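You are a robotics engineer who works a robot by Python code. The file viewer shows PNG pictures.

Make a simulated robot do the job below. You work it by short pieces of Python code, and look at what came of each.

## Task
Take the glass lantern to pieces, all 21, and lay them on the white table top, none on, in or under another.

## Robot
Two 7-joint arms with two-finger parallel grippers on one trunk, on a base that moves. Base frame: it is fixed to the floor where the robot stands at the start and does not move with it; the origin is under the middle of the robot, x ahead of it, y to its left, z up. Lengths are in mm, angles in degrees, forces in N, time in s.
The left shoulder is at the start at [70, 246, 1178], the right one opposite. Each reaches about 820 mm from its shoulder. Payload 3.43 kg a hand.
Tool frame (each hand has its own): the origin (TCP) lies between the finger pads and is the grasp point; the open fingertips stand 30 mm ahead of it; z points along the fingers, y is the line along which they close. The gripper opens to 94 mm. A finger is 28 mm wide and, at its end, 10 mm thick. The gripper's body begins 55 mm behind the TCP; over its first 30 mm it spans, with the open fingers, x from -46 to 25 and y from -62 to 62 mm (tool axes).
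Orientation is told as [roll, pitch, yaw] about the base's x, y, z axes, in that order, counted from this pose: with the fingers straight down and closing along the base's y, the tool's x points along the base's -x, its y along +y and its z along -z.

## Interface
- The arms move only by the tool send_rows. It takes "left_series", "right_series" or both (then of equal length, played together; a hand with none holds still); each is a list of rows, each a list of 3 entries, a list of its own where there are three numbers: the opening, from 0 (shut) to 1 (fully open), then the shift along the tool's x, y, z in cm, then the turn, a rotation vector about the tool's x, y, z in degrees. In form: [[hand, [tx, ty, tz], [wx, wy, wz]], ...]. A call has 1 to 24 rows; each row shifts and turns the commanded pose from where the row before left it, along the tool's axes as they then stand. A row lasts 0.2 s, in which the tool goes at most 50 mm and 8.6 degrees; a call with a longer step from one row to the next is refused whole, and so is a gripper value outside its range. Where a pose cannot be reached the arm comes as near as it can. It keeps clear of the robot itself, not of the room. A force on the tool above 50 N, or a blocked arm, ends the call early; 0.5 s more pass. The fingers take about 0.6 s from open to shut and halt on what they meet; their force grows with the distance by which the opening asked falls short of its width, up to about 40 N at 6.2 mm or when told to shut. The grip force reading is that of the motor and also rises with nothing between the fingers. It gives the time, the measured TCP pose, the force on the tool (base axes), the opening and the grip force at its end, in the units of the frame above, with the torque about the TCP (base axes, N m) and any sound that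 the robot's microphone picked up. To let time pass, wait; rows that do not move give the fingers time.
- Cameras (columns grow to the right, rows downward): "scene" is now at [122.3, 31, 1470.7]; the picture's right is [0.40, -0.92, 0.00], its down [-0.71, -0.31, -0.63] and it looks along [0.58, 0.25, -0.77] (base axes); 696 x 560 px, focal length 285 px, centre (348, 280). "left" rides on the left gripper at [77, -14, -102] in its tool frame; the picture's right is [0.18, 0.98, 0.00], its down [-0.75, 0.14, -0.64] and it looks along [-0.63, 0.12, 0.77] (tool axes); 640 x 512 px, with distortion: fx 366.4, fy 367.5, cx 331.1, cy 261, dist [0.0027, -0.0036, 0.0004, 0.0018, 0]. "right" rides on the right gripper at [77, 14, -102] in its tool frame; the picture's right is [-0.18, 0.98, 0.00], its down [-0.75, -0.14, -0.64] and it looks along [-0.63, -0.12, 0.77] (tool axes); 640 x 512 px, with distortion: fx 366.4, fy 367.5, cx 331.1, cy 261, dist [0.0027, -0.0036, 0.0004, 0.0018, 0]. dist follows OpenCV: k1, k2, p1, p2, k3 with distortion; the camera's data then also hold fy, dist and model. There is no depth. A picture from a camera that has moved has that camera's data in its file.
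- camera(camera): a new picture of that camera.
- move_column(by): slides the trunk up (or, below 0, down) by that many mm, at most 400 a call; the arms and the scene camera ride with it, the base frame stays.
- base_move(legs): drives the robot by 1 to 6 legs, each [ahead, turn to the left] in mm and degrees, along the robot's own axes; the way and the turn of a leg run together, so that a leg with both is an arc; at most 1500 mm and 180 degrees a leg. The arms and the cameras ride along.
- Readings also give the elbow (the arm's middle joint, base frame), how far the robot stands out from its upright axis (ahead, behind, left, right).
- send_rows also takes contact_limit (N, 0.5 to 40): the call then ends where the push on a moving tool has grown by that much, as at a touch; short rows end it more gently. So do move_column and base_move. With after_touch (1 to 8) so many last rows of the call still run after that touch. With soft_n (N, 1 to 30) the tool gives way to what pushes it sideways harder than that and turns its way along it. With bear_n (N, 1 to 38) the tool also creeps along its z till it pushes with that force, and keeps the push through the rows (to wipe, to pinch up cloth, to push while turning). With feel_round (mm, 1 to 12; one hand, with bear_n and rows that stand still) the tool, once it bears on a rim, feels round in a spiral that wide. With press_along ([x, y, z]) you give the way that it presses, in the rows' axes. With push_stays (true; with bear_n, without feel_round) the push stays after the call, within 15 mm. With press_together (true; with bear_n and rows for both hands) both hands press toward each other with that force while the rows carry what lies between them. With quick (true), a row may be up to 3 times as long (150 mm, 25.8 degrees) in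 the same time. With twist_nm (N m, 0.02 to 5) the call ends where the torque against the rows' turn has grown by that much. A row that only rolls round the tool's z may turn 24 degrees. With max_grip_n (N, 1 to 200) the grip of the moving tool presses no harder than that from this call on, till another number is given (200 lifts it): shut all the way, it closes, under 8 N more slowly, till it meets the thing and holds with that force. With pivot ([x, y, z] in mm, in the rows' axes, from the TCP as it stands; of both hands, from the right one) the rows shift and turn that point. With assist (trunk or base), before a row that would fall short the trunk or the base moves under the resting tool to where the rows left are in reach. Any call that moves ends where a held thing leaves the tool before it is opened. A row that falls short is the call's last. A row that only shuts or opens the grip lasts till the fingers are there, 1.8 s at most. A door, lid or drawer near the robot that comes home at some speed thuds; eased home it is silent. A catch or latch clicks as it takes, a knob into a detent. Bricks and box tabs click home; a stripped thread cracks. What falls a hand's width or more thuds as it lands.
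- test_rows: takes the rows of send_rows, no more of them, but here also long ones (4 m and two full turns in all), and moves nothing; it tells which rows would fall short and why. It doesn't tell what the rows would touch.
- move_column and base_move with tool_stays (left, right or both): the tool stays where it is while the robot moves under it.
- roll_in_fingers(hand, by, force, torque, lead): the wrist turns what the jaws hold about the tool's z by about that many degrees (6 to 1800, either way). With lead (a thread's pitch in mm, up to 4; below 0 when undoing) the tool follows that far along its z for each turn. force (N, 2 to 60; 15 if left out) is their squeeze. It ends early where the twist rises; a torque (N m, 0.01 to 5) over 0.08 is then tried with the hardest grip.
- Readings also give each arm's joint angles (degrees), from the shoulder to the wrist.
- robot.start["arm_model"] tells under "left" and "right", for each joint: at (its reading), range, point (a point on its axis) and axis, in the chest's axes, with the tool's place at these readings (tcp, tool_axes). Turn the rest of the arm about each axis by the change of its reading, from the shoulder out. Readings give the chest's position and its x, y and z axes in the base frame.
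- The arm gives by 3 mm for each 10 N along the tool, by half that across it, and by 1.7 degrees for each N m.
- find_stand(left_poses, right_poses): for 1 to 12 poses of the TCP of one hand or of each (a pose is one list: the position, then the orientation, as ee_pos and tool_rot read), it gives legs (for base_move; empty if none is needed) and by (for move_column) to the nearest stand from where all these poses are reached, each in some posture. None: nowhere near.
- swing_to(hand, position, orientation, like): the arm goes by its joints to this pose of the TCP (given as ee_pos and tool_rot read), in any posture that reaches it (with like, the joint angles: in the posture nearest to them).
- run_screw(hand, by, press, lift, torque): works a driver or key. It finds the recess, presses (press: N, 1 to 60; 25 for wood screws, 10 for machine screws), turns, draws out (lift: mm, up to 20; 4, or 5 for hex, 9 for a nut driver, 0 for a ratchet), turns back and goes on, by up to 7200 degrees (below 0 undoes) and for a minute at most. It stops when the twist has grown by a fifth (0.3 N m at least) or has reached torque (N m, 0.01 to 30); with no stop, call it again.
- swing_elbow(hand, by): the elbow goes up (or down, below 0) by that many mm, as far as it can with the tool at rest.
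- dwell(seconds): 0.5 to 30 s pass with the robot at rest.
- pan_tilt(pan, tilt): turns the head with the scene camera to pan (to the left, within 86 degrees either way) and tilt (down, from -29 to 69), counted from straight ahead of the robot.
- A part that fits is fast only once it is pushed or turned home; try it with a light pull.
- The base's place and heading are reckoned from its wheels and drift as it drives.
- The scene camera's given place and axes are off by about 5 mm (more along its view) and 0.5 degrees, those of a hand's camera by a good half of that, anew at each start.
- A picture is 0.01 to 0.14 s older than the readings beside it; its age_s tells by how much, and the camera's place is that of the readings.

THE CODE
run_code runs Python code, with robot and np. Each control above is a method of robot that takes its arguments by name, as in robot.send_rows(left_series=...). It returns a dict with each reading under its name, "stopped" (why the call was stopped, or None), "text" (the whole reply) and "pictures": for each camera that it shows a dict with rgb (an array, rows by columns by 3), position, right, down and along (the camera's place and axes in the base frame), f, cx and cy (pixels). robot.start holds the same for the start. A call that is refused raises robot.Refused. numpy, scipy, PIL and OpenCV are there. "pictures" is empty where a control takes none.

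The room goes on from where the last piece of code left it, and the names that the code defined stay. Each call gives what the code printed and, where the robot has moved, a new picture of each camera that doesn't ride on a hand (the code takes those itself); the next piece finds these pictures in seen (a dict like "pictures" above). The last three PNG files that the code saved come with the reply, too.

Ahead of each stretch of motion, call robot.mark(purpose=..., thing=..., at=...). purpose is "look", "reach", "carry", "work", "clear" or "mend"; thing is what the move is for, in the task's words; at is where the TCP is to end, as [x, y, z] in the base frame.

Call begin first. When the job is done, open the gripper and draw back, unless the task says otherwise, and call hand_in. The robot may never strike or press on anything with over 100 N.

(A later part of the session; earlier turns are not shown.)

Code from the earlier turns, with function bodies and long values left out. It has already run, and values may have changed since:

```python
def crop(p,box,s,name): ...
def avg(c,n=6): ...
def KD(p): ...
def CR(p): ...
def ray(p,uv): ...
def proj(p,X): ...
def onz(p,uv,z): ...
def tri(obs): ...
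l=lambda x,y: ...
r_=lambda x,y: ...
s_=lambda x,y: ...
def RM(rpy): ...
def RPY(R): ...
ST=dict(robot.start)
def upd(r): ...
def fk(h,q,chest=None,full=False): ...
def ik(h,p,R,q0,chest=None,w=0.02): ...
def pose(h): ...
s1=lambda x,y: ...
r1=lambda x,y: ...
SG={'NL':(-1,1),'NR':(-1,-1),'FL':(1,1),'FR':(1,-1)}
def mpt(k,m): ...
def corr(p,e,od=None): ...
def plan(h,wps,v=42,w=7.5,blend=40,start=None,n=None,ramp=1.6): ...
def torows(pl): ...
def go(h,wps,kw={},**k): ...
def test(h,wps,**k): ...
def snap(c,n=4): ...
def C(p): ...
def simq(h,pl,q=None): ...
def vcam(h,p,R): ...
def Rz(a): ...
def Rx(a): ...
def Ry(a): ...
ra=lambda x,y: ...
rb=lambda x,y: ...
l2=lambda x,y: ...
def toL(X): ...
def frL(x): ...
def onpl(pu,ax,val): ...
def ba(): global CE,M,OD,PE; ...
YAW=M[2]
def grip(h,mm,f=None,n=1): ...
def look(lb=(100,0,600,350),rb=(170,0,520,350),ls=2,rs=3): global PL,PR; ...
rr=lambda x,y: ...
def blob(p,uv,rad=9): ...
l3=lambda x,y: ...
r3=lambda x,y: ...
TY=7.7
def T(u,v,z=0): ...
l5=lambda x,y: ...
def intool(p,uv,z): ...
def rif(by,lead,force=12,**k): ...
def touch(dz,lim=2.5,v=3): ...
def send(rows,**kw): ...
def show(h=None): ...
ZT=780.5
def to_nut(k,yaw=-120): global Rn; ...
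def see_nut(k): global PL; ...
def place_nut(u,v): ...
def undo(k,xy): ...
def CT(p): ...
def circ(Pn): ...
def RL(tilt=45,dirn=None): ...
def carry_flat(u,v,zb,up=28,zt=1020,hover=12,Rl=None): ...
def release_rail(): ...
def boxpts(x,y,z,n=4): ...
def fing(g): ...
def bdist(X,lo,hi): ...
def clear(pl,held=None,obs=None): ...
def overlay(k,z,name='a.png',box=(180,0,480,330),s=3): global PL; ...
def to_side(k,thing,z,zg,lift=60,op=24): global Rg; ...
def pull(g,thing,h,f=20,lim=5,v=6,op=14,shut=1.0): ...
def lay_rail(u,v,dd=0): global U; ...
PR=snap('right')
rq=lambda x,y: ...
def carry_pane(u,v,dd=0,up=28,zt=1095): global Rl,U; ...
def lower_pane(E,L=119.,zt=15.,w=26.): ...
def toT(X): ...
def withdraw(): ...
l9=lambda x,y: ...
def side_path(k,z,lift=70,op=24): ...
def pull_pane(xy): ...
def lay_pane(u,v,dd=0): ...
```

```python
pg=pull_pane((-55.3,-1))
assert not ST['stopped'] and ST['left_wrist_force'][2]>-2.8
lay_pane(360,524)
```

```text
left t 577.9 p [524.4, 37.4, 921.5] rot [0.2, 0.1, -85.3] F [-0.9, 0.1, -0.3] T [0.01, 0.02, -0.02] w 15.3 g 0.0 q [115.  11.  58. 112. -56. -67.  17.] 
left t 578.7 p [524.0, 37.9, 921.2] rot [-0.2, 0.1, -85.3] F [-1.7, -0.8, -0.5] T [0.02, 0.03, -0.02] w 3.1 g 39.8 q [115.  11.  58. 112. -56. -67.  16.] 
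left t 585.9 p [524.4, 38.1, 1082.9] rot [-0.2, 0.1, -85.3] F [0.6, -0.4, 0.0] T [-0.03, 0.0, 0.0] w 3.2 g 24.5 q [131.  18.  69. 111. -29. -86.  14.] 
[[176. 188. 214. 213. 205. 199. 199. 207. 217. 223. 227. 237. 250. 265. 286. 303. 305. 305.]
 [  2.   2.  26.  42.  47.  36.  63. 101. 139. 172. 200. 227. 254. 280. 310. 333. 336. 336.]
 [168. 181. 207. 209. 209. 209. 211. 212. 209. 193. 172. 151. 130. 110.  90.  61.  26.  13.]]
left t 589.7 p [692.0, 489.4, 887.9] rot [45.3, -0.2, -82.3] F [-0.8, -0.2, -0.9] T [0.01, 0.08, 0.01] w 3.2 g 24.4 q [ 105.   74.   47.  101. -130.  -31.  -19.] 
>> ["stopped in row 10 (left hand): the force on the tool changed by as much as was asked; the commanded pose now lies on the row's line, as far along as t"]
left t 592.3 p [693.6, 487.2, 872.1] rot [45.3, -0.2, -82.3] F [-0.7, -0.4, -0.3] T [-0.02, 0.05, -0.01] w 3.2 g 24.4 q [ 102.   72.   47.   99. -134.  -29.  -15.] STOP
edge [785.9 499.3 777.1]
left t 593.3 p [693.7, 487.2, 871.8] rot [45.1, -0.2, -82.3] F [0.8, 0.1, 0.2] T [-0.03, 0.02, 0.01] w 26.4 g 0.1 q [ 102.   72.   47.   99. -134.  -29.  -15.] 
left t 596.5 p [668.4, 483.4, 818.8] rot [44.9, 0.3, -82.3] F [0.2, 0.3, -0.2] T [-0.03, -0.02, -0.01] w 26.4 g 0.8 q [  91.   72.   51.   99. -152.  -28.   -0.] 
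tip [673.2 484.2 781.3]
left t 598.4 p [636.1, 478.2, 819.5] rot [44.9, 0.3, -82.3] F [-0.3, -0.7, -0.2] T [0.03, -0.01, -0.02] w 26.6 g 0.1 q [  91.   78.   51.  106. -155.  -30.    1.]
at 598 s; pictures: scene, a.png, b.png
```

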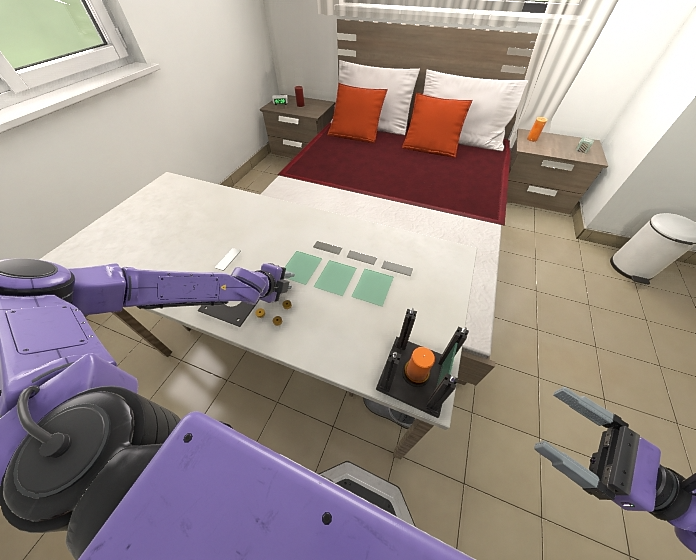

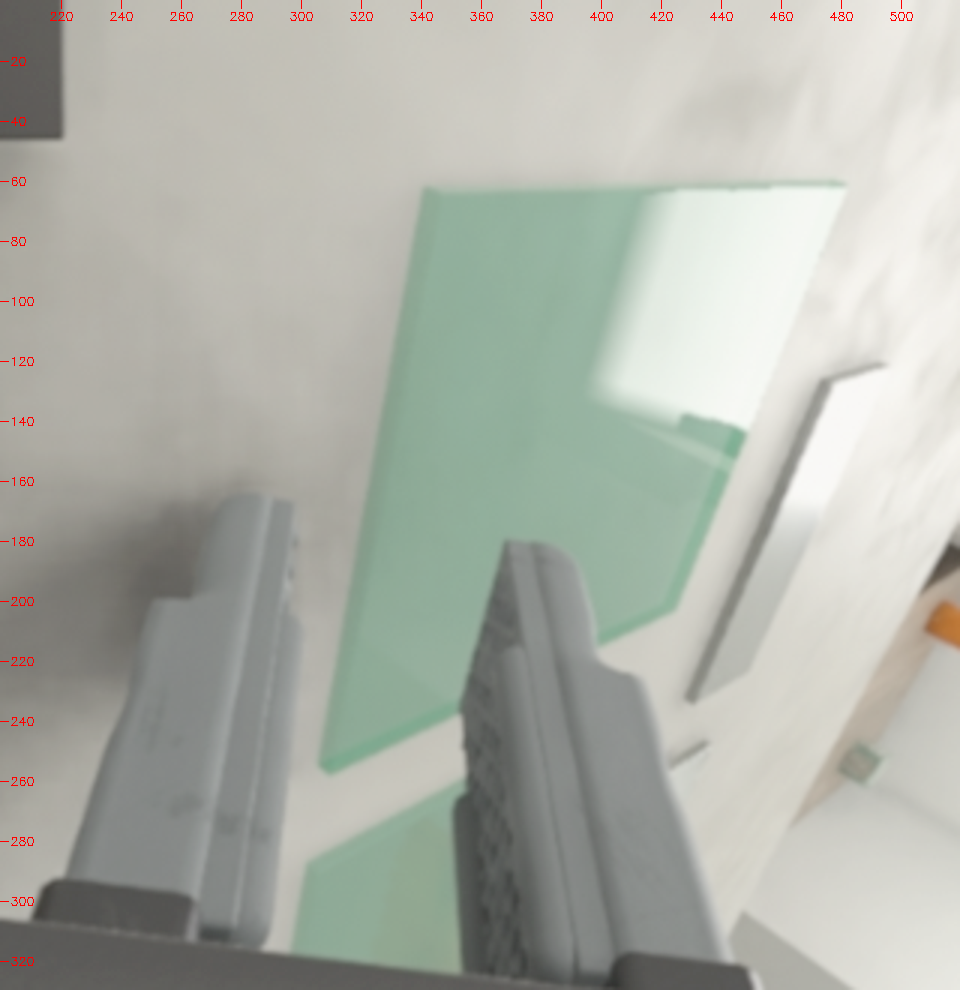

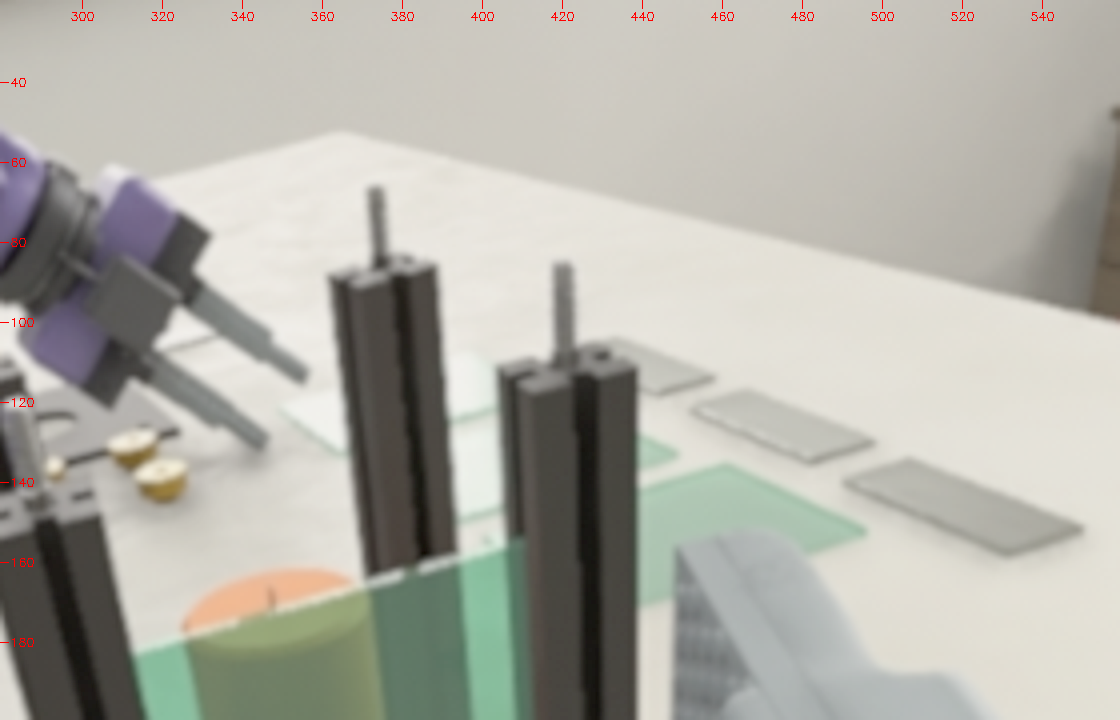

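```python
qN=np.array(ST['left_joint angles'])
for (u,v,dd) in [(365,650,0),(375,675,18),(365,640,-10)]:
    R_=RL(45,TY+dd);U_=Rz(TY+dd)@[1,0,0]
    print([ik('left',T(u,v,z)-U_*b,R_,qN)[0].round() for b,z in((93,95),(118,40),(150,40))])
to_side('R','glass pane',955,923)
overlay('R',909)
```

```text
[array([ 91.,  79.,  61.,  82., -89., -20., -74.]), array([ 107.,   71.,   26.,   81., -157.,   -1.,   -4.]), array([ 116.,   77.,   20.,   88., -156.,   -4.,   -9.])]
[array([  99.,   72.,   50.,   84., -124.,  -31.,  -15.]), array([  91.,   71.,   50.,   84., -142.,  -28.,    2.]), array([  91.,   77.,   51.,   93., -147.,  -32.,    5.])]
[array([ 121.,   62.,    9.,   75., -162.,   17.,   -4.]), array([ 106.,   68.,   25.,   74., -162.,   14.,  -12.]), array([ 115.,   74.,   17.,   80., -162.,   13.,  -15.])]
[[299. 299. 292. 252. 213. 180. 150. 128. 108. 100.  99. 101. 111. 110. 114.  99.  63.  50.]
 [346. 346. 340. 305. 267. 232. 200. 170. 140. 113.  80.  42.  27.  32.  43.  38.  29.  15.]]
left t 602.3 p [584.9, -8.9, 960.4] rot [-0.2, 0.1, 4.6] F [0.6, -0.1, -0.2] T [0.02, 0.01, 0.0] w 23.5 g 0.1 q [109.   6.  68.  94. -48. -82. 103.]
at 602 s; pictures: scene, a.png
```

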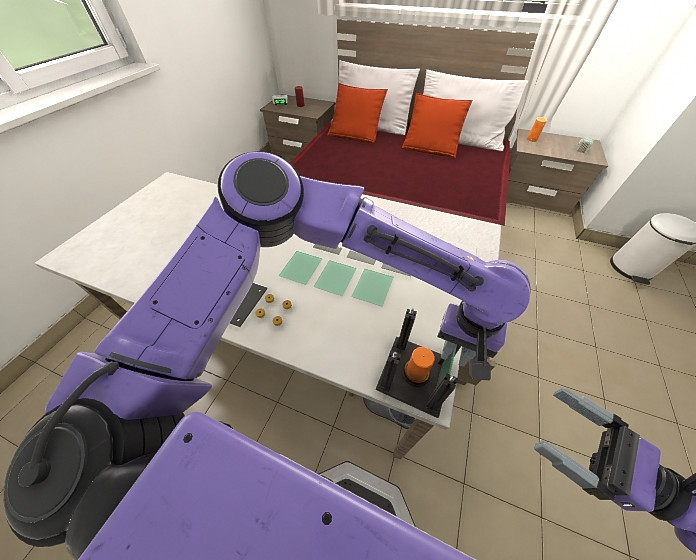

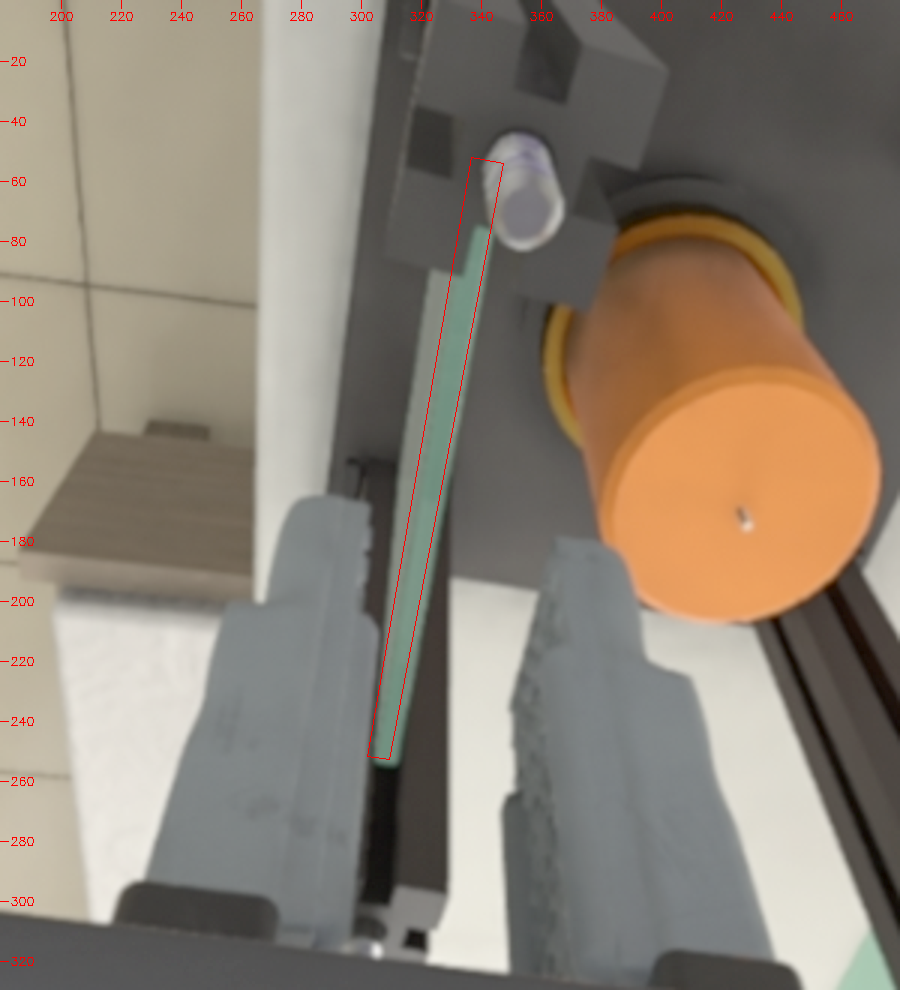

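```python
pg=pull_pane((1,-54.2))
assert not ST['stopped'] and ST['left_wrist_force'][2]>-2.8
lay_pane(372,682,18)
```

```text
left t 603.7 p [582.0, -14.3, 917.6] rot [-0.1, 0.2, 4.5] F [0.9, 0.3, -0.1] T [0.0, 0.01, 0.03] w 14.2 g 0.1 q [105.   3.  64.  93. -53. -77. 103.] 
left t 605.0 p [581.8, -14.0, 917.4] rot [0.0, 0.2, 4.5] F [-0.9, 0.3, -0.2] T [0.02, -0.01, 0.02] w 3.3 g 24.5 q [105.   3.  64.  93. -53. -77. 103.] 
left t 612.3 p [582.2, -15.5, 1080.7] rot [0.0, 0.2, 4.5] F [0.1, -0.3, -2.0] T [-0.02, 0.0, 0.0] w 3.7 g 21.3 q [121.   7.  74.  92. -31. -95. 105.] 
[[173. 186. 212. 211. 209. 206. 199. 197. 201. 211. 222. 231. 245. 261. 283. 309. 337. 368. 390. 384. 381.]
 [  2.   2.  26.  49.  26.  46.  89. 131. 173. 213. 247. 273. 295. 319. 347. 377. 408. 442. 469. 473. 473.]
 [166. 179. 205. 206. 205. 204. 204. 205. 207. 208. 203. 187. 170. 153. 136. 120. 104.  88.  62.  26.  13.]]
left t 616.9 p [691.8, 620.3, 890.9] rot [45.0, 0.0, -64.3] F [-0.2, 0.5, -0.5] T [-0.01, -0.01, 0.0] w 3.4 g 24.3 q [  90.   77.   65.   85. -120.  -35.  -24.] 
>> ["stopped in row 4 (left hand): the force on the tool changed by as much as was asked; the commanded pose now lies on the row's line, as far along as th"]
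left t 618.3 p [693.8, 619.8, 888.9] rot [44.7, -0.1, -64.3] F [-0.1, -0.1, -1.7] T [-0.03, 0.08, -0.03] w 3.4 g 24.2 q [  90.   76.   65.   85. -120.  -35.  -24.] STOP
edge [776.9 659.6 793. ]
Traceback (most recent call last):
  File "code68", line 3, in <module>
    lay_pane(372,682,18)
    ~~~~~~~~^^^^^^^^^^^^
  File "code64", line 3, in lay_pane
    E=carry_pane(u,v,dd,up=42,zt=1118)
  File "code59", line 15, in carry_pane
    assert r['stopped'] and 776<e[2]<784.5
           ^^^^^^^^^^^^^^^^^^^^^^^^^^^^^^^
AssertionError
at 618 s; pictures: scene, a.png, b.png
```

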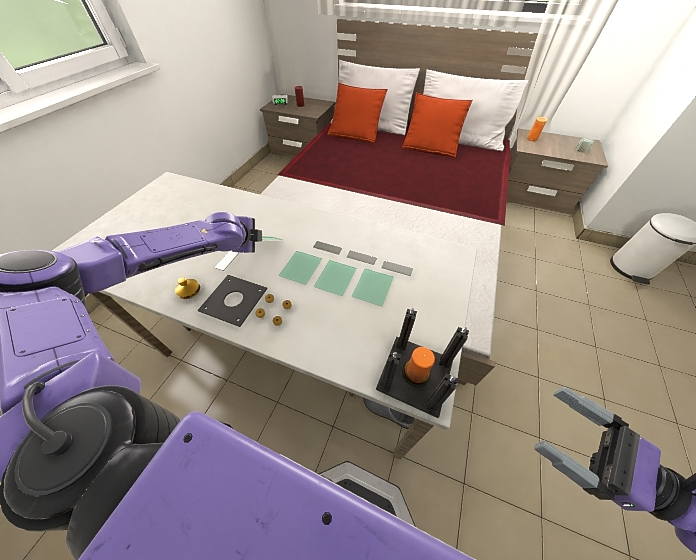

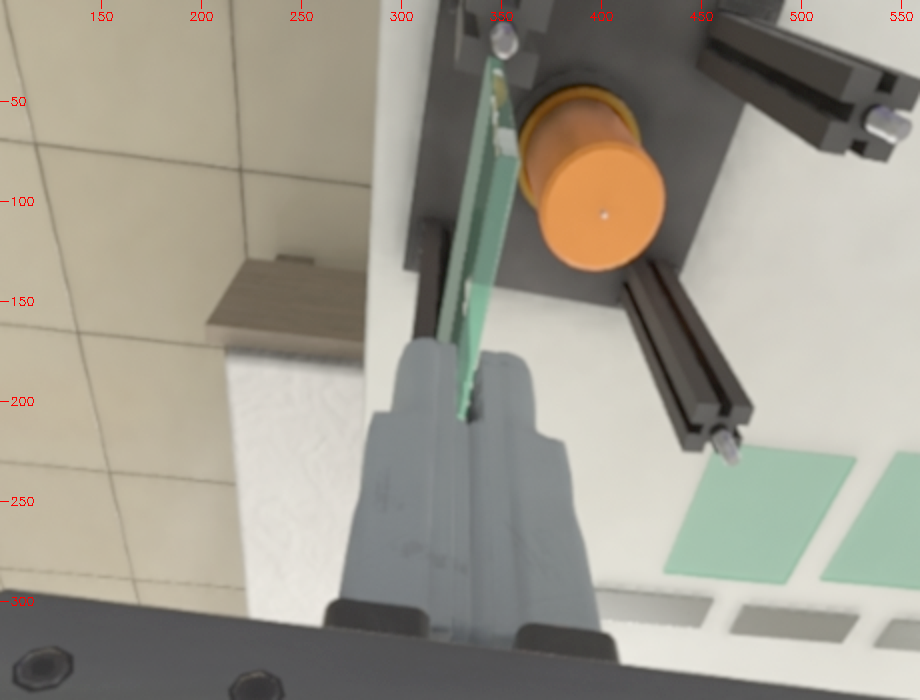

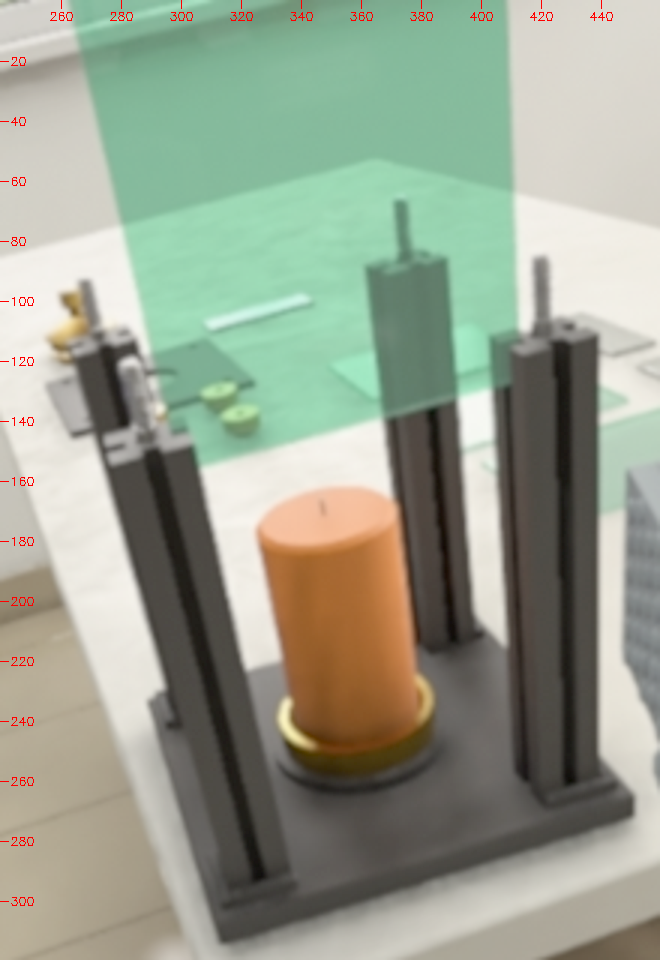

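```python
rz=lambda x,y:(PR,(240+x/3-.5,y/3-.5))
print([onpl(rz(*u),1,-56) for u in [(200,466),(500,395),(75,5),(160,425),(507,5),(516,335)]])
PLo,PRo=PL,PR
crop(PLo,(280,10,400,240),5,'c.png')
look(lb=(280,10,400,240),ls=5,rb=(280,30,420,140),rs=7)
```

```text
[array([-43.3, -56. , 932.4]), array([ 41.3, -56. , 929.4]), array([ -47.4,  -56. , 1034.2]), array([-51. , -56. , 945.5]), array([  48. ,  -56. , 1016.4]), array([ 46.7, -56. , 944. ])]
at 618 s; pictures: c.png, a.png, b.png
```

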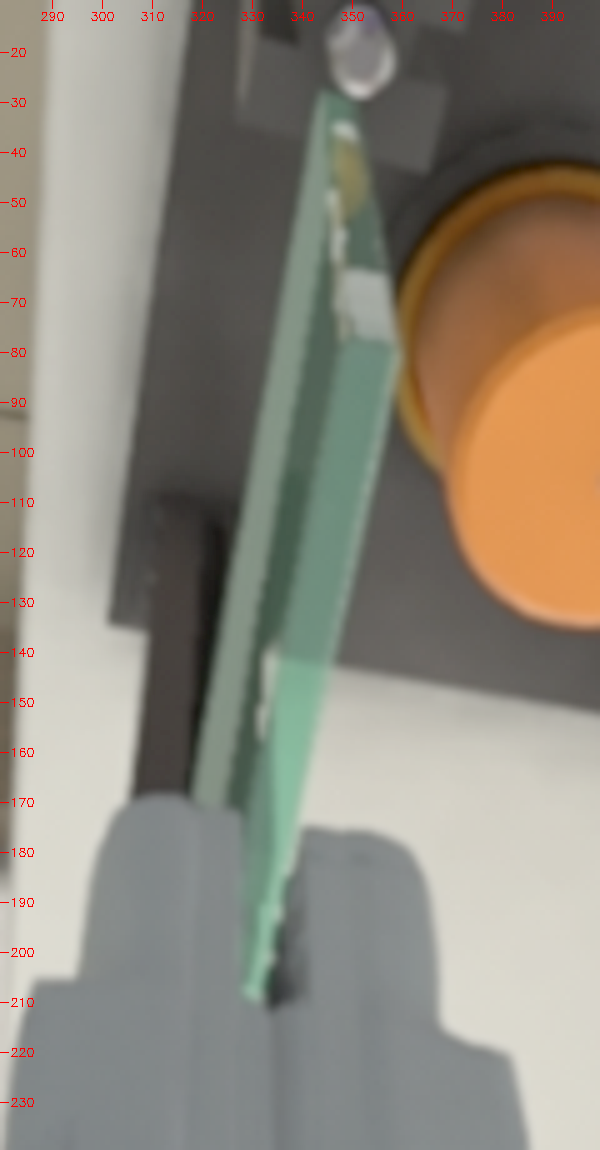

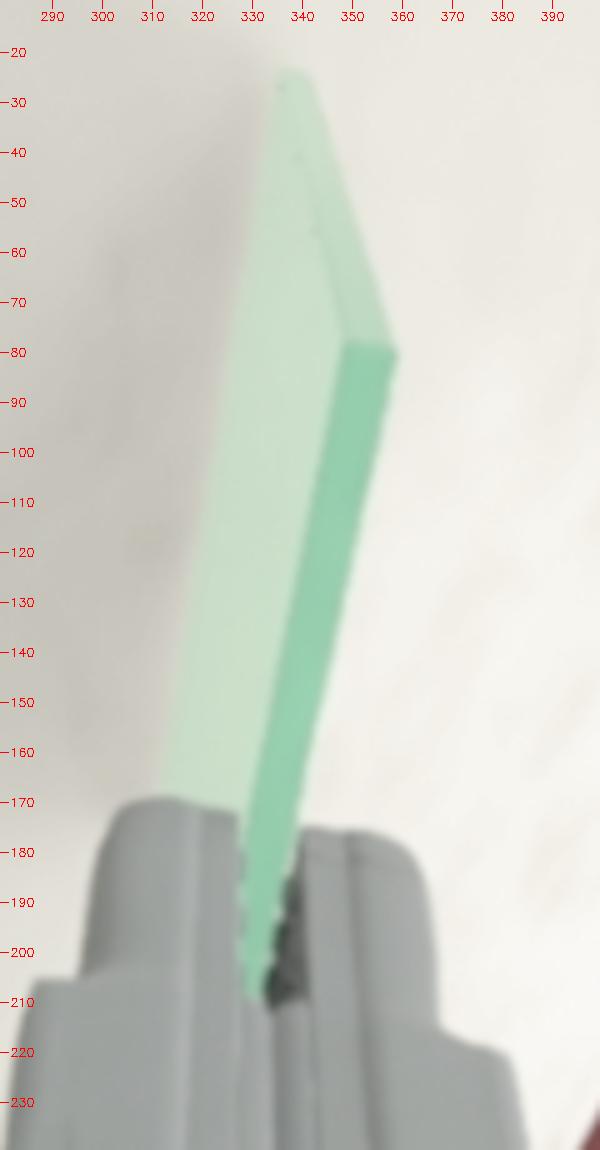

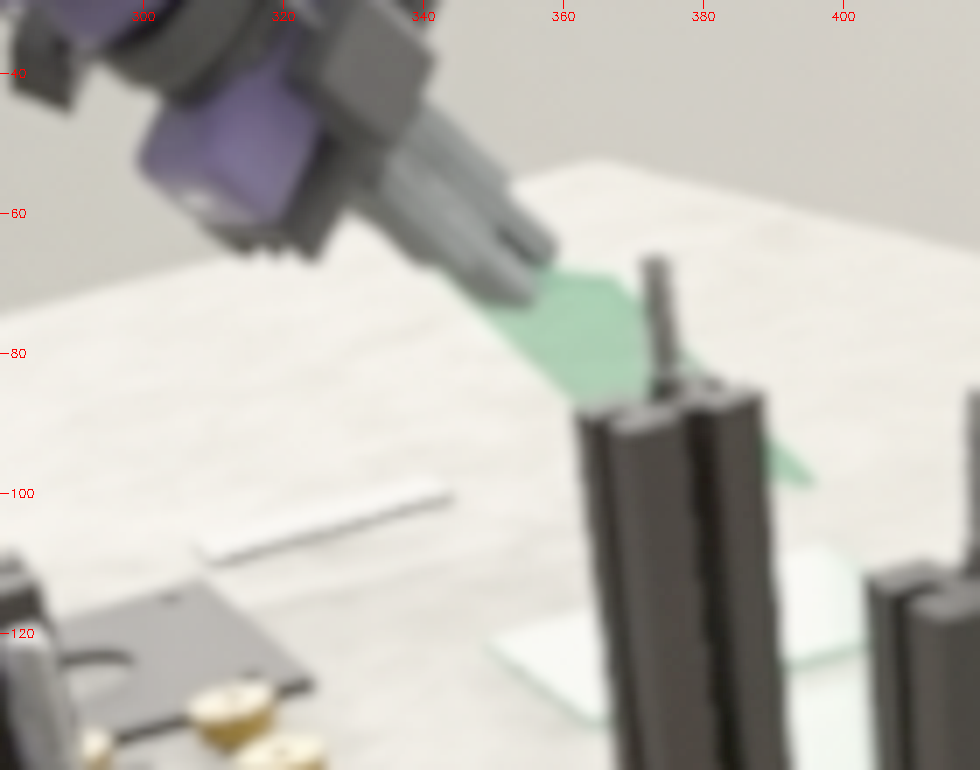

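```python
def tray(p,uv):
    tp,tR=p['tool'];o,d=ray(CT(p),uv);return tR.T@(o-tp),tR.T@d
def at_x(p,uv,x): o,d=tray(p,uv);return o+d*(x-o[0])/d[0]
def at_y(p,uv,y): o,d=tray(p,uv);return o+d*(y-o[1])/d[1]
la=lambda x,y:(280+x/5-.5,10+y/5-.5)
for x in (46.5,48,49.5):print(x,at_x(PL,la(345,340),x),at_x(PL,la(399,350),x),'| normal grip',at_x(PL,(349.5,94),x))
for x in (50,51,52,53):print(x,at_x(PL,la(277,68),x))
print([at_y(PL,la(*u),-2) for u in [(345,340),(295,570),(245,810)]],[at_y(PL,la(*u),2) for u in [(399,355),(350,590),(300,820)]])
tp,tR=pose('left')
rb_=lambda x,y:(280+x/7-.5,30+y/7-.5)
for u in [(615,277),(820,487),(540,265),(445,280),(572,400)]:
    o,d=ray(C(PR),rb_(*u));o=tR.T@(o-tp);d=tR.T@d;print(u,o+d*(0-o[1])/d[1])
print((proj(C(PR),[tp+tR@np.array(x) for x in [(-14,2,30),(14,2,30),(-14,-2,30),(-14,12,30),(-14,-12,30),(-48,2,26),(-48,2,146),(48,-2,26)]])-[280,30]+.5)*7)
print(tp+tR@[0,-2,148])
```

```text
46.5 [46.5 -0.6 36.8] [46.5  3.3 37.1] | normal grip [46.5 -1.  17.1]
48 [48.  -1.1 30.2] [48.   2.6 30.5] | normal grip [48.  -1.5 11.4]
49.5 [49.5 -1.7 23.6] [49.5  1.8 23.9] | normal grip [49.5 -2.1  5.8]
50 [ 50.   -5.5 130.4]
51 [ 51.   -5.7 122.2]
52 [ 52.  -6. 114.]
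53 [ 53.   -6.2 105.7]
[array([50.3, -2. , 20.2]), array([35. , -2. , 22.9]), array([16.2, -2. , 24.6])] [array([49. ,  2. , 24.9]), array([34.3,  2. , 23.2]), array([17.1,  2. , 22.7])]
(615, 277) [-43.9   0.   33.6]
(820, 487) [-32.5   0.  163. ]
(540, 265) [-9.4  0.  29.4]
(445, 280) [58.5  0.  42.9]
(572, 400) [ 65.7   0.  120.2]
[[552.7 260.8]
 [500.7 257.6]
 [547.1 272.6]
 [566.7 231.2]
 [533.1 302. ]
 [611.3 257.4]
 [825.9 460.2]
 [427.8 258.3]]
[786.4 664.2 782.3]
at 618 s; pictures: none, as the robot has not moved
```

```python
p,R=pose('left');e0=p+R@[0,0,148];e1=T(252,645,12)
w=[]
for k in (0.0,.25,.5,.75,1):
    Rk=RL(45*(1-k),TY+18);e=e0+(e1-e0)*k;e[2]=ZT+13;w.append((e-Rk@[0,0,148],Rk))
test('left',w+[(w[-1][0]-[0,0,30],None)],w=5)
robot.mark(purpose="mend",thing="glass pane",at=(w[-1][0]-[0,0,25]).tolist())
r=go('left',w,w=5,v=20,blend=8);show('left')
r=touch(20,lim=2.5,v=2.5);show('left')
look(lb=(280,10,400,240),ls=5,rb=(280,20,420,140),rs=7)
```

```text
12 every row is in reach
>> ['stopped in row 7 (left hand): the held thing left the tool; the commanded pose is now the measured one']
left t 620.0 p [666.5, 607.1, 932.9] rot [17.6, 0.1, -64.2] F [0.7, -0.8, 0.6] T [-0.01, 0.01, 0.0] w 0.0 g 30.9 q [100.  72.  66.  76. -71. -72. -45.] STOP
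left t 622.3 p [666.2, 610.3, 910.6] rot [17.6, 0.1, -64.1] F [-1.1, -0.3, 0.1] T [-0.02, 0.01, -0.03] w 0.0 g 30.9 q [ 98.  71.  65.  75. -72. -68. -46.]
at 622 s; pictures: scene, a.png, b.png
```

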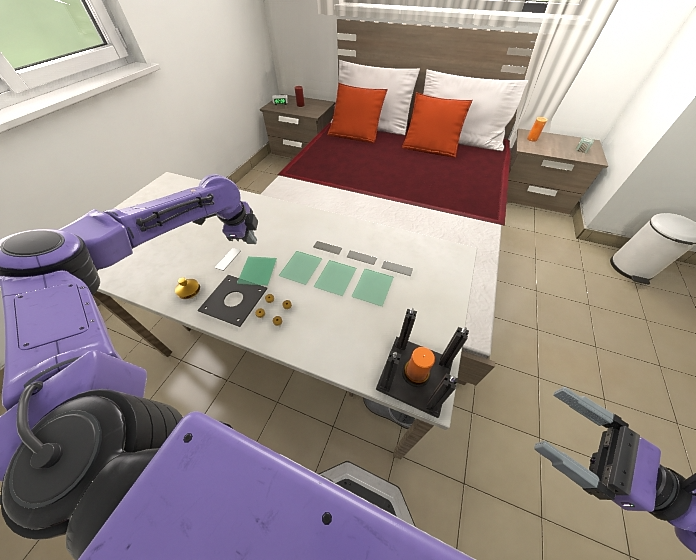

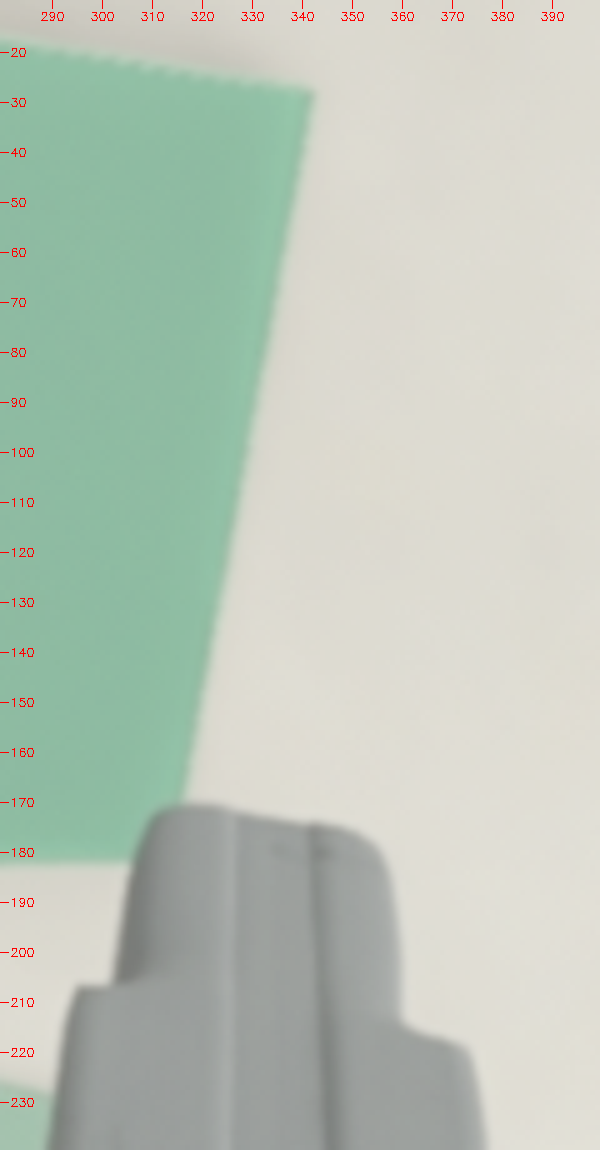

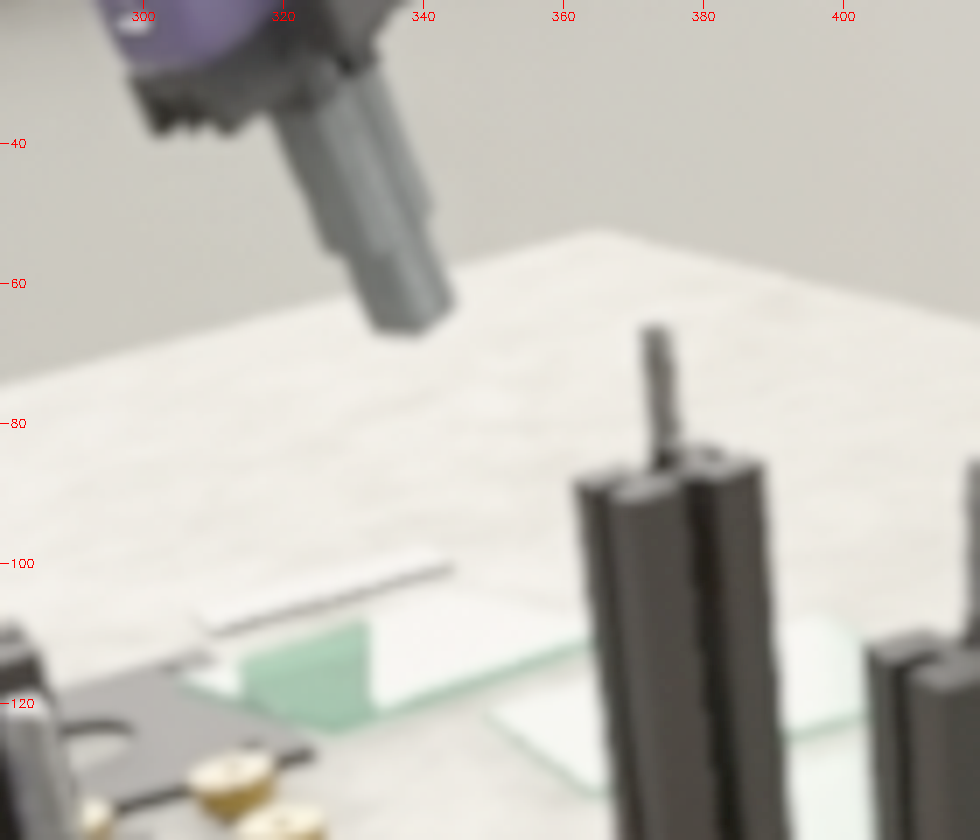

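```python
print(ST['text'])
look(lb=(0,0,480,330),ls=2,rb=(280,90,400,150),rs=9)
PS=snap('scene');crop(PS,(170,230,340,335),6,'c.png')
```

```text
clock: 622.3
left_ee_pos: [666.2, 610.3, 910.6]
left_tool_rot: [17.6, 0.1, -64.1]
left_wrist_force: [-1.1, -0.3, 0.1]
left_torque: [-0.02, 0.01, -0.03]
left_width: 0.0
left_grip_force: 30.9
left_joint angles: [97.9, 70.8, 65.2, 74.9, -71.9, -67.9, -45.9]
left_elbow: [293.3, 535.9, 1181.7]
right_ee_pos: [531.6, -198.9, 967.5]
right_tool_rot: [179.1, 87.9, 79.1]
right_wrist_force: [0.2, 0.0, 0.6]
right_torque: [-0.02, 0.0, -0.01]
right_width: 94.2
right_grip_force: 0.2
right_joint angles: [124.0, 110.7, 22.6, 120.6, 152.1, 65.1, -137.2]
right_elbow: [222.0, -507.7, 1103.5]
left joints allow a turn about the tool's z of: [120.0, -220.0]
trunk travel left (down, up): [-757.0, 83.0]
robot x, y, heading: [156.4, 8.8, 5.9]
stands out: [605.0, 272.0, 629.0, 594.0]
chest position: [157.8, 7.9, 1177.5]
chest axes: [[0.9945, 0.1044, -0.0002], [-0.1044, 0.9945, -0.0001], [0.0002, 0.0001, 1.0]]
head pan, tilt: [23.3, 50.8]
at 622 s; pictures: a.png, b.png, c.png
```

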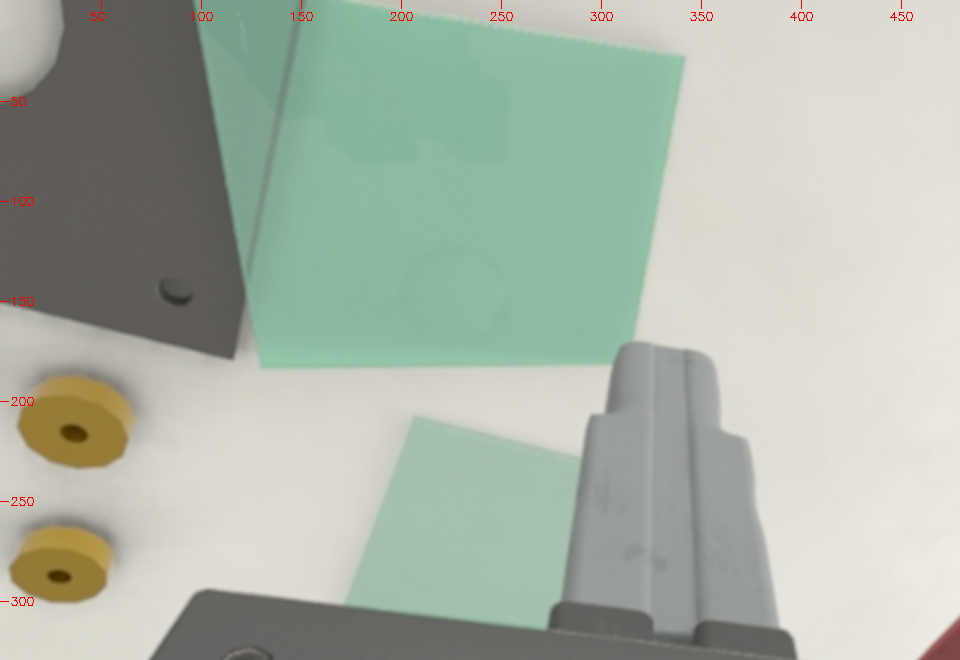

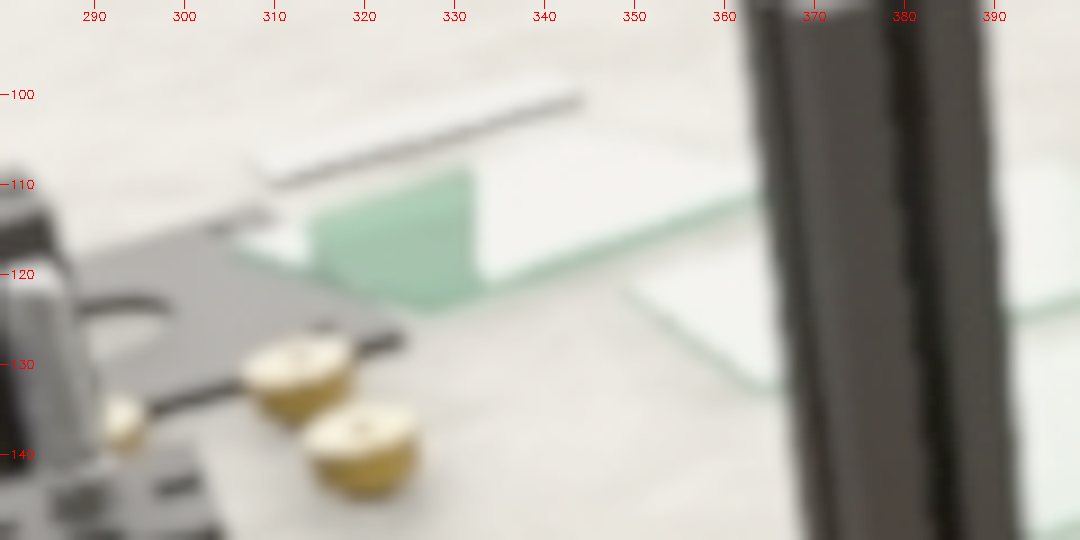

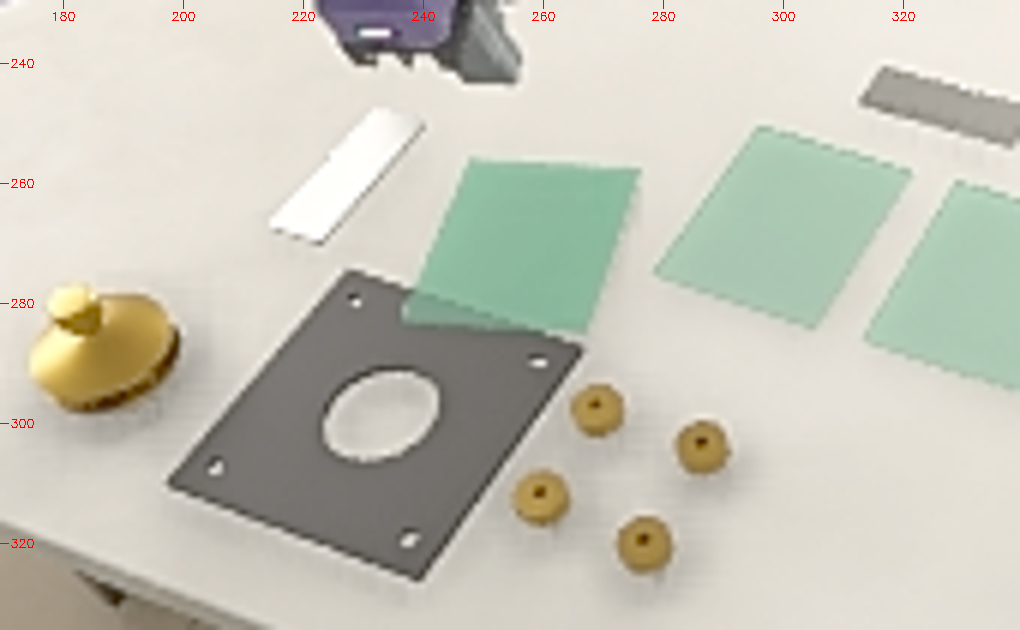

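```python
cs=[toT(onz(CT(PL),l5(*u),ZT+z)) for u,z in [((686,56),3),((261,368),8),((193,2),8),((610,365),4),((234,359),4.5),((299,2),4.5),((414,417),3)]];print(cs)
a_=np.degrees(np.arctan2(*(cs[3]-cs[1])[[1,0]]));c_=(cs[0]+cs[1])/2;print(a_,c_)
Rk=pose('left')[1];tip=np.array([0,-8,30.])
d=T(c_[0]+3,c_[1],18)-Rk@tip;D=Rz(TY+3)@[62,0,0]
test('left',[(d,None),(d-[0,0,12],None),(d-[0,0,15]+D,None)])
robot.mark(purpose="mend",thing="glass pane",at=(d-[0,0,14]+D).tolist())
go('left',[(d,None)],v=25);show('left')
r=touch(17,lim=2,v=2.5);show('left');print(pose('left')[0]+Rk@tip)
assert r['stopped']
p,R=pose('left')
rows=[[0,[0,0,0],[0,0,0]]]*2+torows(plan('left',[(p+D,None)],v=6))
send({'left':rows},bear_n=4,press_along=(R.T@[0,0,-1]).tolist());show('left')
look(lb=(0,0,560,330),ls=2,rb=(280,70,420,150),rs=8)
```

```text
[array([279.6, 707.2,   3. ]), array([198.4, 580.6,   8. ]), array([169.8, 666.1,   8. ]), array([301.4, 615. ,   4. ]), array([191.2, 579.2,   4.5]), array([189.1, 675.2,   4.5]), array([245.6, 574.1,   3. ])]
18.434300912017356 [239.  643.9   5.5]
6 every row is in reach
left t 623.8 p [651.5, 600.1, 832.2] rot [17.6, 0.1, -64.2] F [0.3, -0.1, 0.4] T [-0.02, 0.02, -0.01] w 0.0 g 31.4 q [ 91.  68.  60.  74. -76. -54. -47.] 
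>> ["stopped in row 9 (left hand): the force on the tool changed by as much as was asked; the commanded pose now lies on the row's line, as far along as th"]
left t 626.0 p [651.2, 600.5, 819.1] rot [17.6, 0.1, -64.2] F [0.3, -0.6, 0.1] T [0.01, -0.03, 0.01] w 0.0 g 31.7 q [ 89.  68.  60.  73. -76. -52. -48.] STOP
[652.5 601.2 788.1]
left t 629.2 p [711.8, 609.7, 815.4] rot [17.6, 0.1, -64.1] F [-1.7, 0.0, 3.9] T [-0.02, 0.03, -0.01] w 0.0 g 31.5 q [ 83.  52.  63.  49. -62. -54. -60.]
at 629 s; pictures: scene, a.png, b.png
```

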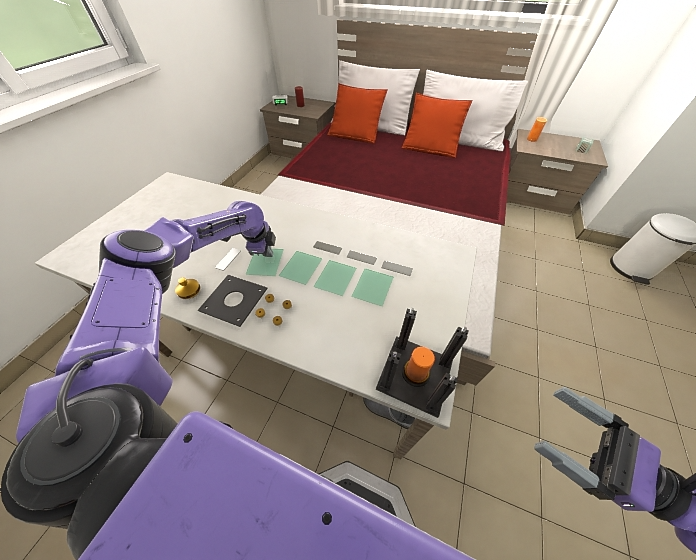

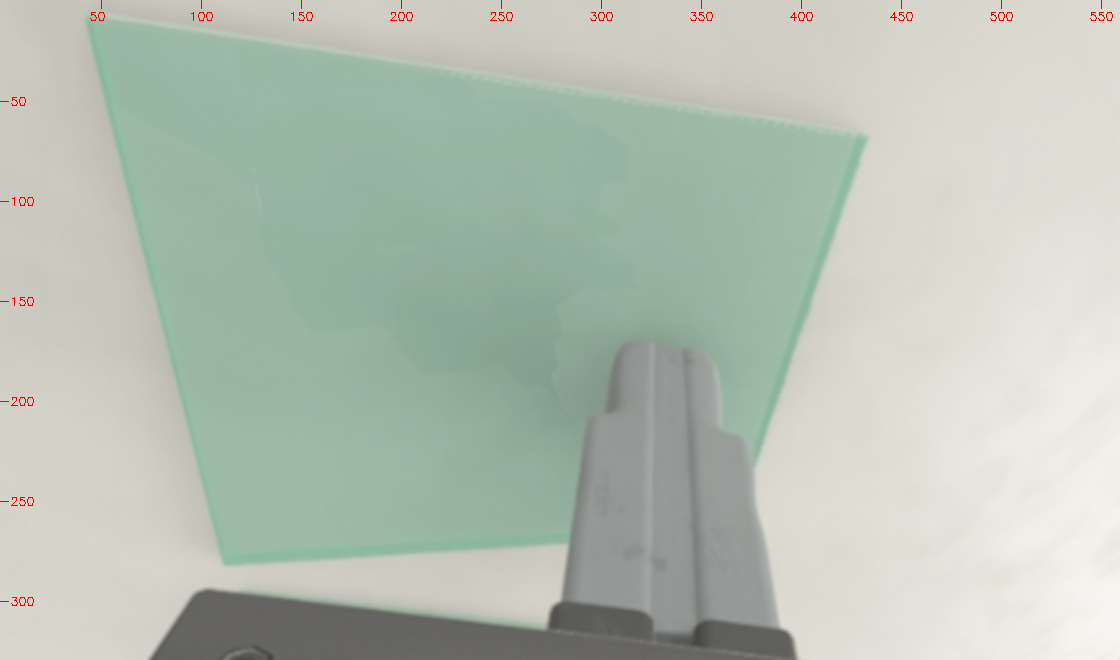

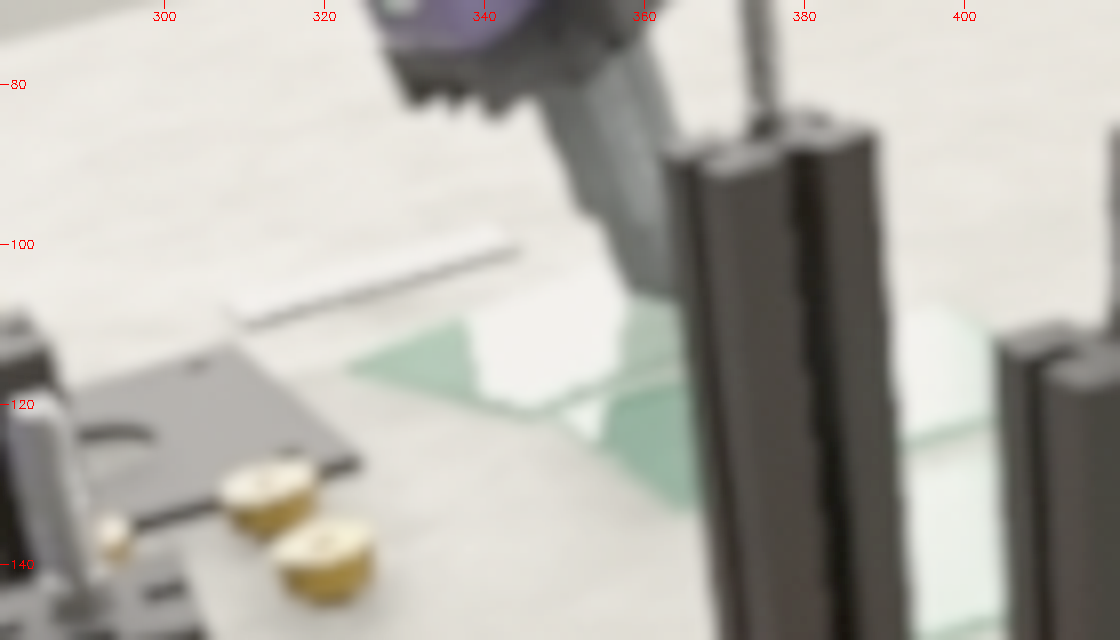

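```python
print([toT(onz(CT(PL),l5(*u),ZT+z)) for u,z in [((86,18),3),((868,136),3),((224,566),3),((560,545),3),((250,593),3)]])
PR=snap('right');crop(PR,(250,50,460,330),4,'a.png');PS=snap('scene');crop(PS,(370,295,480,425),8,'b.png')
def RGp(dy=0): return Rz(YAW+dy)@Rx(-30)@RM([0,0,-90])
def RLp(dd=0): return Rz(TY+dd)@Ry(-60)@RM([0,0,180])
CORN=np.array([-14,0,30.])
def post_g(k,dy=0):
    a,b=SG[k];return frL([a*55,b*55,918])+Rz(YAW+dy)@[0,-8,0]-RGp(dy)@CORN
q0=np.array([118,12,57,100,-45,-72,5.])
for k in SG:
    q,e=ik('left',post_g(k),RGp(),q0);q2,e2=ik('left',post_g(k)+[0,0,185],RGp(),q);print(k,post_g(k),q,round(e,1),q2,round(e2,1))
q,e=ik('left',post_g('FL')+[0,0,185],RGp(),q0)
for (u,v,dd) in [(95,425,0),(95,280,0),(95,400,20),(95,280,-20),(95,425,-20)]:
    d=T(u,v,3)-RLp(dd)@CORN
    pl=plan('left',[(d+[20,0,120],RLp(dd)),(d,None)],start=(post_g('FL')+[0,0,185],RGp()))
    print(u,v,dd,d);print(simq('left',pl,q)[[0,5,9,13,-4,-1]])
```

```text
[array([213.7, 670.3,   3. ]), array([324.4, 706. ,   3. ]), array([242.6, 579.8,   3. ]), array([309.7, 601. ,   3. ]), array([248.5, 572.8,   3. ])]
NL [517.  111.5 937. ] [111.1  49.5  54.1 129.4 -67.5 -44.2 -12. ] 0.0 [129.8  53.6  69.5 127.4 -32.2 -69.5  -7.5] 0.0
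NR [525.9   1.8 937. ] [108.3  26.   60.2 120.  -73.  -38.9   5.4] 0.0 [122.6  32.4  78.1 118.1 -39.5 -62.9   4.4] 0.0
FL [626.7 120.3 937. ] [102.4  41.4  63.1 105.1 -50.4 -52.8 -28.5] 0.0 [120.4  42.8  71.4 103.3 -28.3 -75.3 -18.4] 0.0
FR [635.5  10.7 937. ] [100.6  22.8  65.7  96.5 -53.4 -48.8 -17.7] 0.0 [116.8  25.   76.1  94.7 -32.2 -70.1 -10.5] 0.0
95 425 0 [516.4 364.4 810.6]
[[ 119.7   42.9   72.3  103.3  -28.7  -75.8  -17.9    0.   385.8  456.4 1284.7]
 [ 122.2   51.9   67.4  118.3  -51.   -80.4  -28.2    0.   352.5  487.6 1274.7]
 [ 121.3   62.6   61.4  134.1  -79.9  -83.3  -36.6    0.   314.7  517.9 1246.9]
 [ 100.4   77.7   66.6  142.  -114.9  -83.5  -56.4   19.4  259.5  544.4 1182.2]
 [ 136.2  145.    11.7  142.  -162.   -48.6 -133.8    3.9   42.4  415.   988.8]
 [ 134.4  145.     7.7  129.6 -162.   -32.7 -143.6   22.3   36.3  412.7  992.1]]
95 280 0 [535.8 220.7 810.6]
[[ 119.7   42.9   72.3  103.3  -28.7  -75.8  -17.9    0.   385.8  456.4 1284.7]
 [ 122.    44.1   67.9  115.8  -51.2  -77.5  -24.6    0.   378.5  460.9 1288.7]
 [ 122.4   44.4   61.8  129.3  -77.9  -79.9  -25.3    0.   377.4  463.  1286.5]
 [ 118.6   43.6   50.9  140.8 -109.9  -88.2  -22.3    0.   386.6  463.2 1269.4]
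 [  93.6   49.4   43.3  140.9 -151.9 -102.7  -28.2    0.   382.1  486.5 1168.9]
 [  79.6   41.8   40.   128.3 -161.6 -104.5  -18.7    0.   401.1  460.2 1114.1]]
95 400 20 [521.7 333.3 810.6]
[[ 119.7   42.9   72.3  103.3  -28.7  -75.8  -17.9    0.   385.8  456.4 1284.7]
 [ 123.9   47.6   65.4  116.8  -49.5  -82.6  -22.     0.   364.   473.2 1287.8]
 [ 125.    51.7   57.   131.7  -76.   -89.   -21.4    0.   349.3  487.9 1279. ]
 [ 115.8   57.4   46.8  142.  -109.6 -102.4  -20.2    6.7  340.4  507.9 1235.3]
 [  87.6   70.    47.7  141.6 -152.2 -105.9  -28.7    0.   290.6  535.  1153. ]
 [  75.1   59.9   44.9  129.2 -160.2 -107.   -16.     0.   326.6  514.1 1115.5]]
95 280 -20 [536.1 227.2 810.6]
[[ 119.7   42.9   72.3  103.3  -28.7  -75.8  -17.9    0.   385.8  456.4 1284.7]
 [ 120.    47.    69.8  116.1  -51.   -74.8  -29.6    0.   372.6  471.3 1278.1]
 [ 118.8   51.5   66.   129.3  -77.5  -73.6  -37.2    0.   359.5  487.  1264.3]
 [ 113.9   57.9   58.8  141.1 -110.8  -73.6  -45.1    0.   341.5  507.4 1234.7]
 [  -3.1   66.5  145.   142.  -162.   -58.3 -106.    16.9  190.5  518.7 1045.6]
 [  -9.6   59.   145.   130.7 -162.   -47.9 -119.8   39.4  172.1  497.4 1012.3]]
95 425 -20 [516.7 370.9 810.6]
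[[ 119.7   42.9   72.3  103.3  -28.7  -75.8  -17.9    0.   385.8  456.4 1284.7]
 [ 120.2   54.    69.4  118.1  -50.3  -77.6  -33.1    0.   348.2  494.  1265.8]
 [ 118.    66.8   66.   132.6  -76.5  -76.5  -48.5    0.   301.1  526.9 1232.6]
 [ 108.6   84.    63.4  142.  -106.7  -67.6  -74.9    7.6  227.7  549.2 1183.2]
 [ 110.7  115.8   32.9  136.5 -162.   -19.3 -128.3    0.    77.1  515.7 1114.8]
 [ 128.7  127.7    8.8  124.4 -162.   -11.7 -149.2    0.    59.7  478.1 1046.4]]
at 629 s; pictures: a.png, b.png
```

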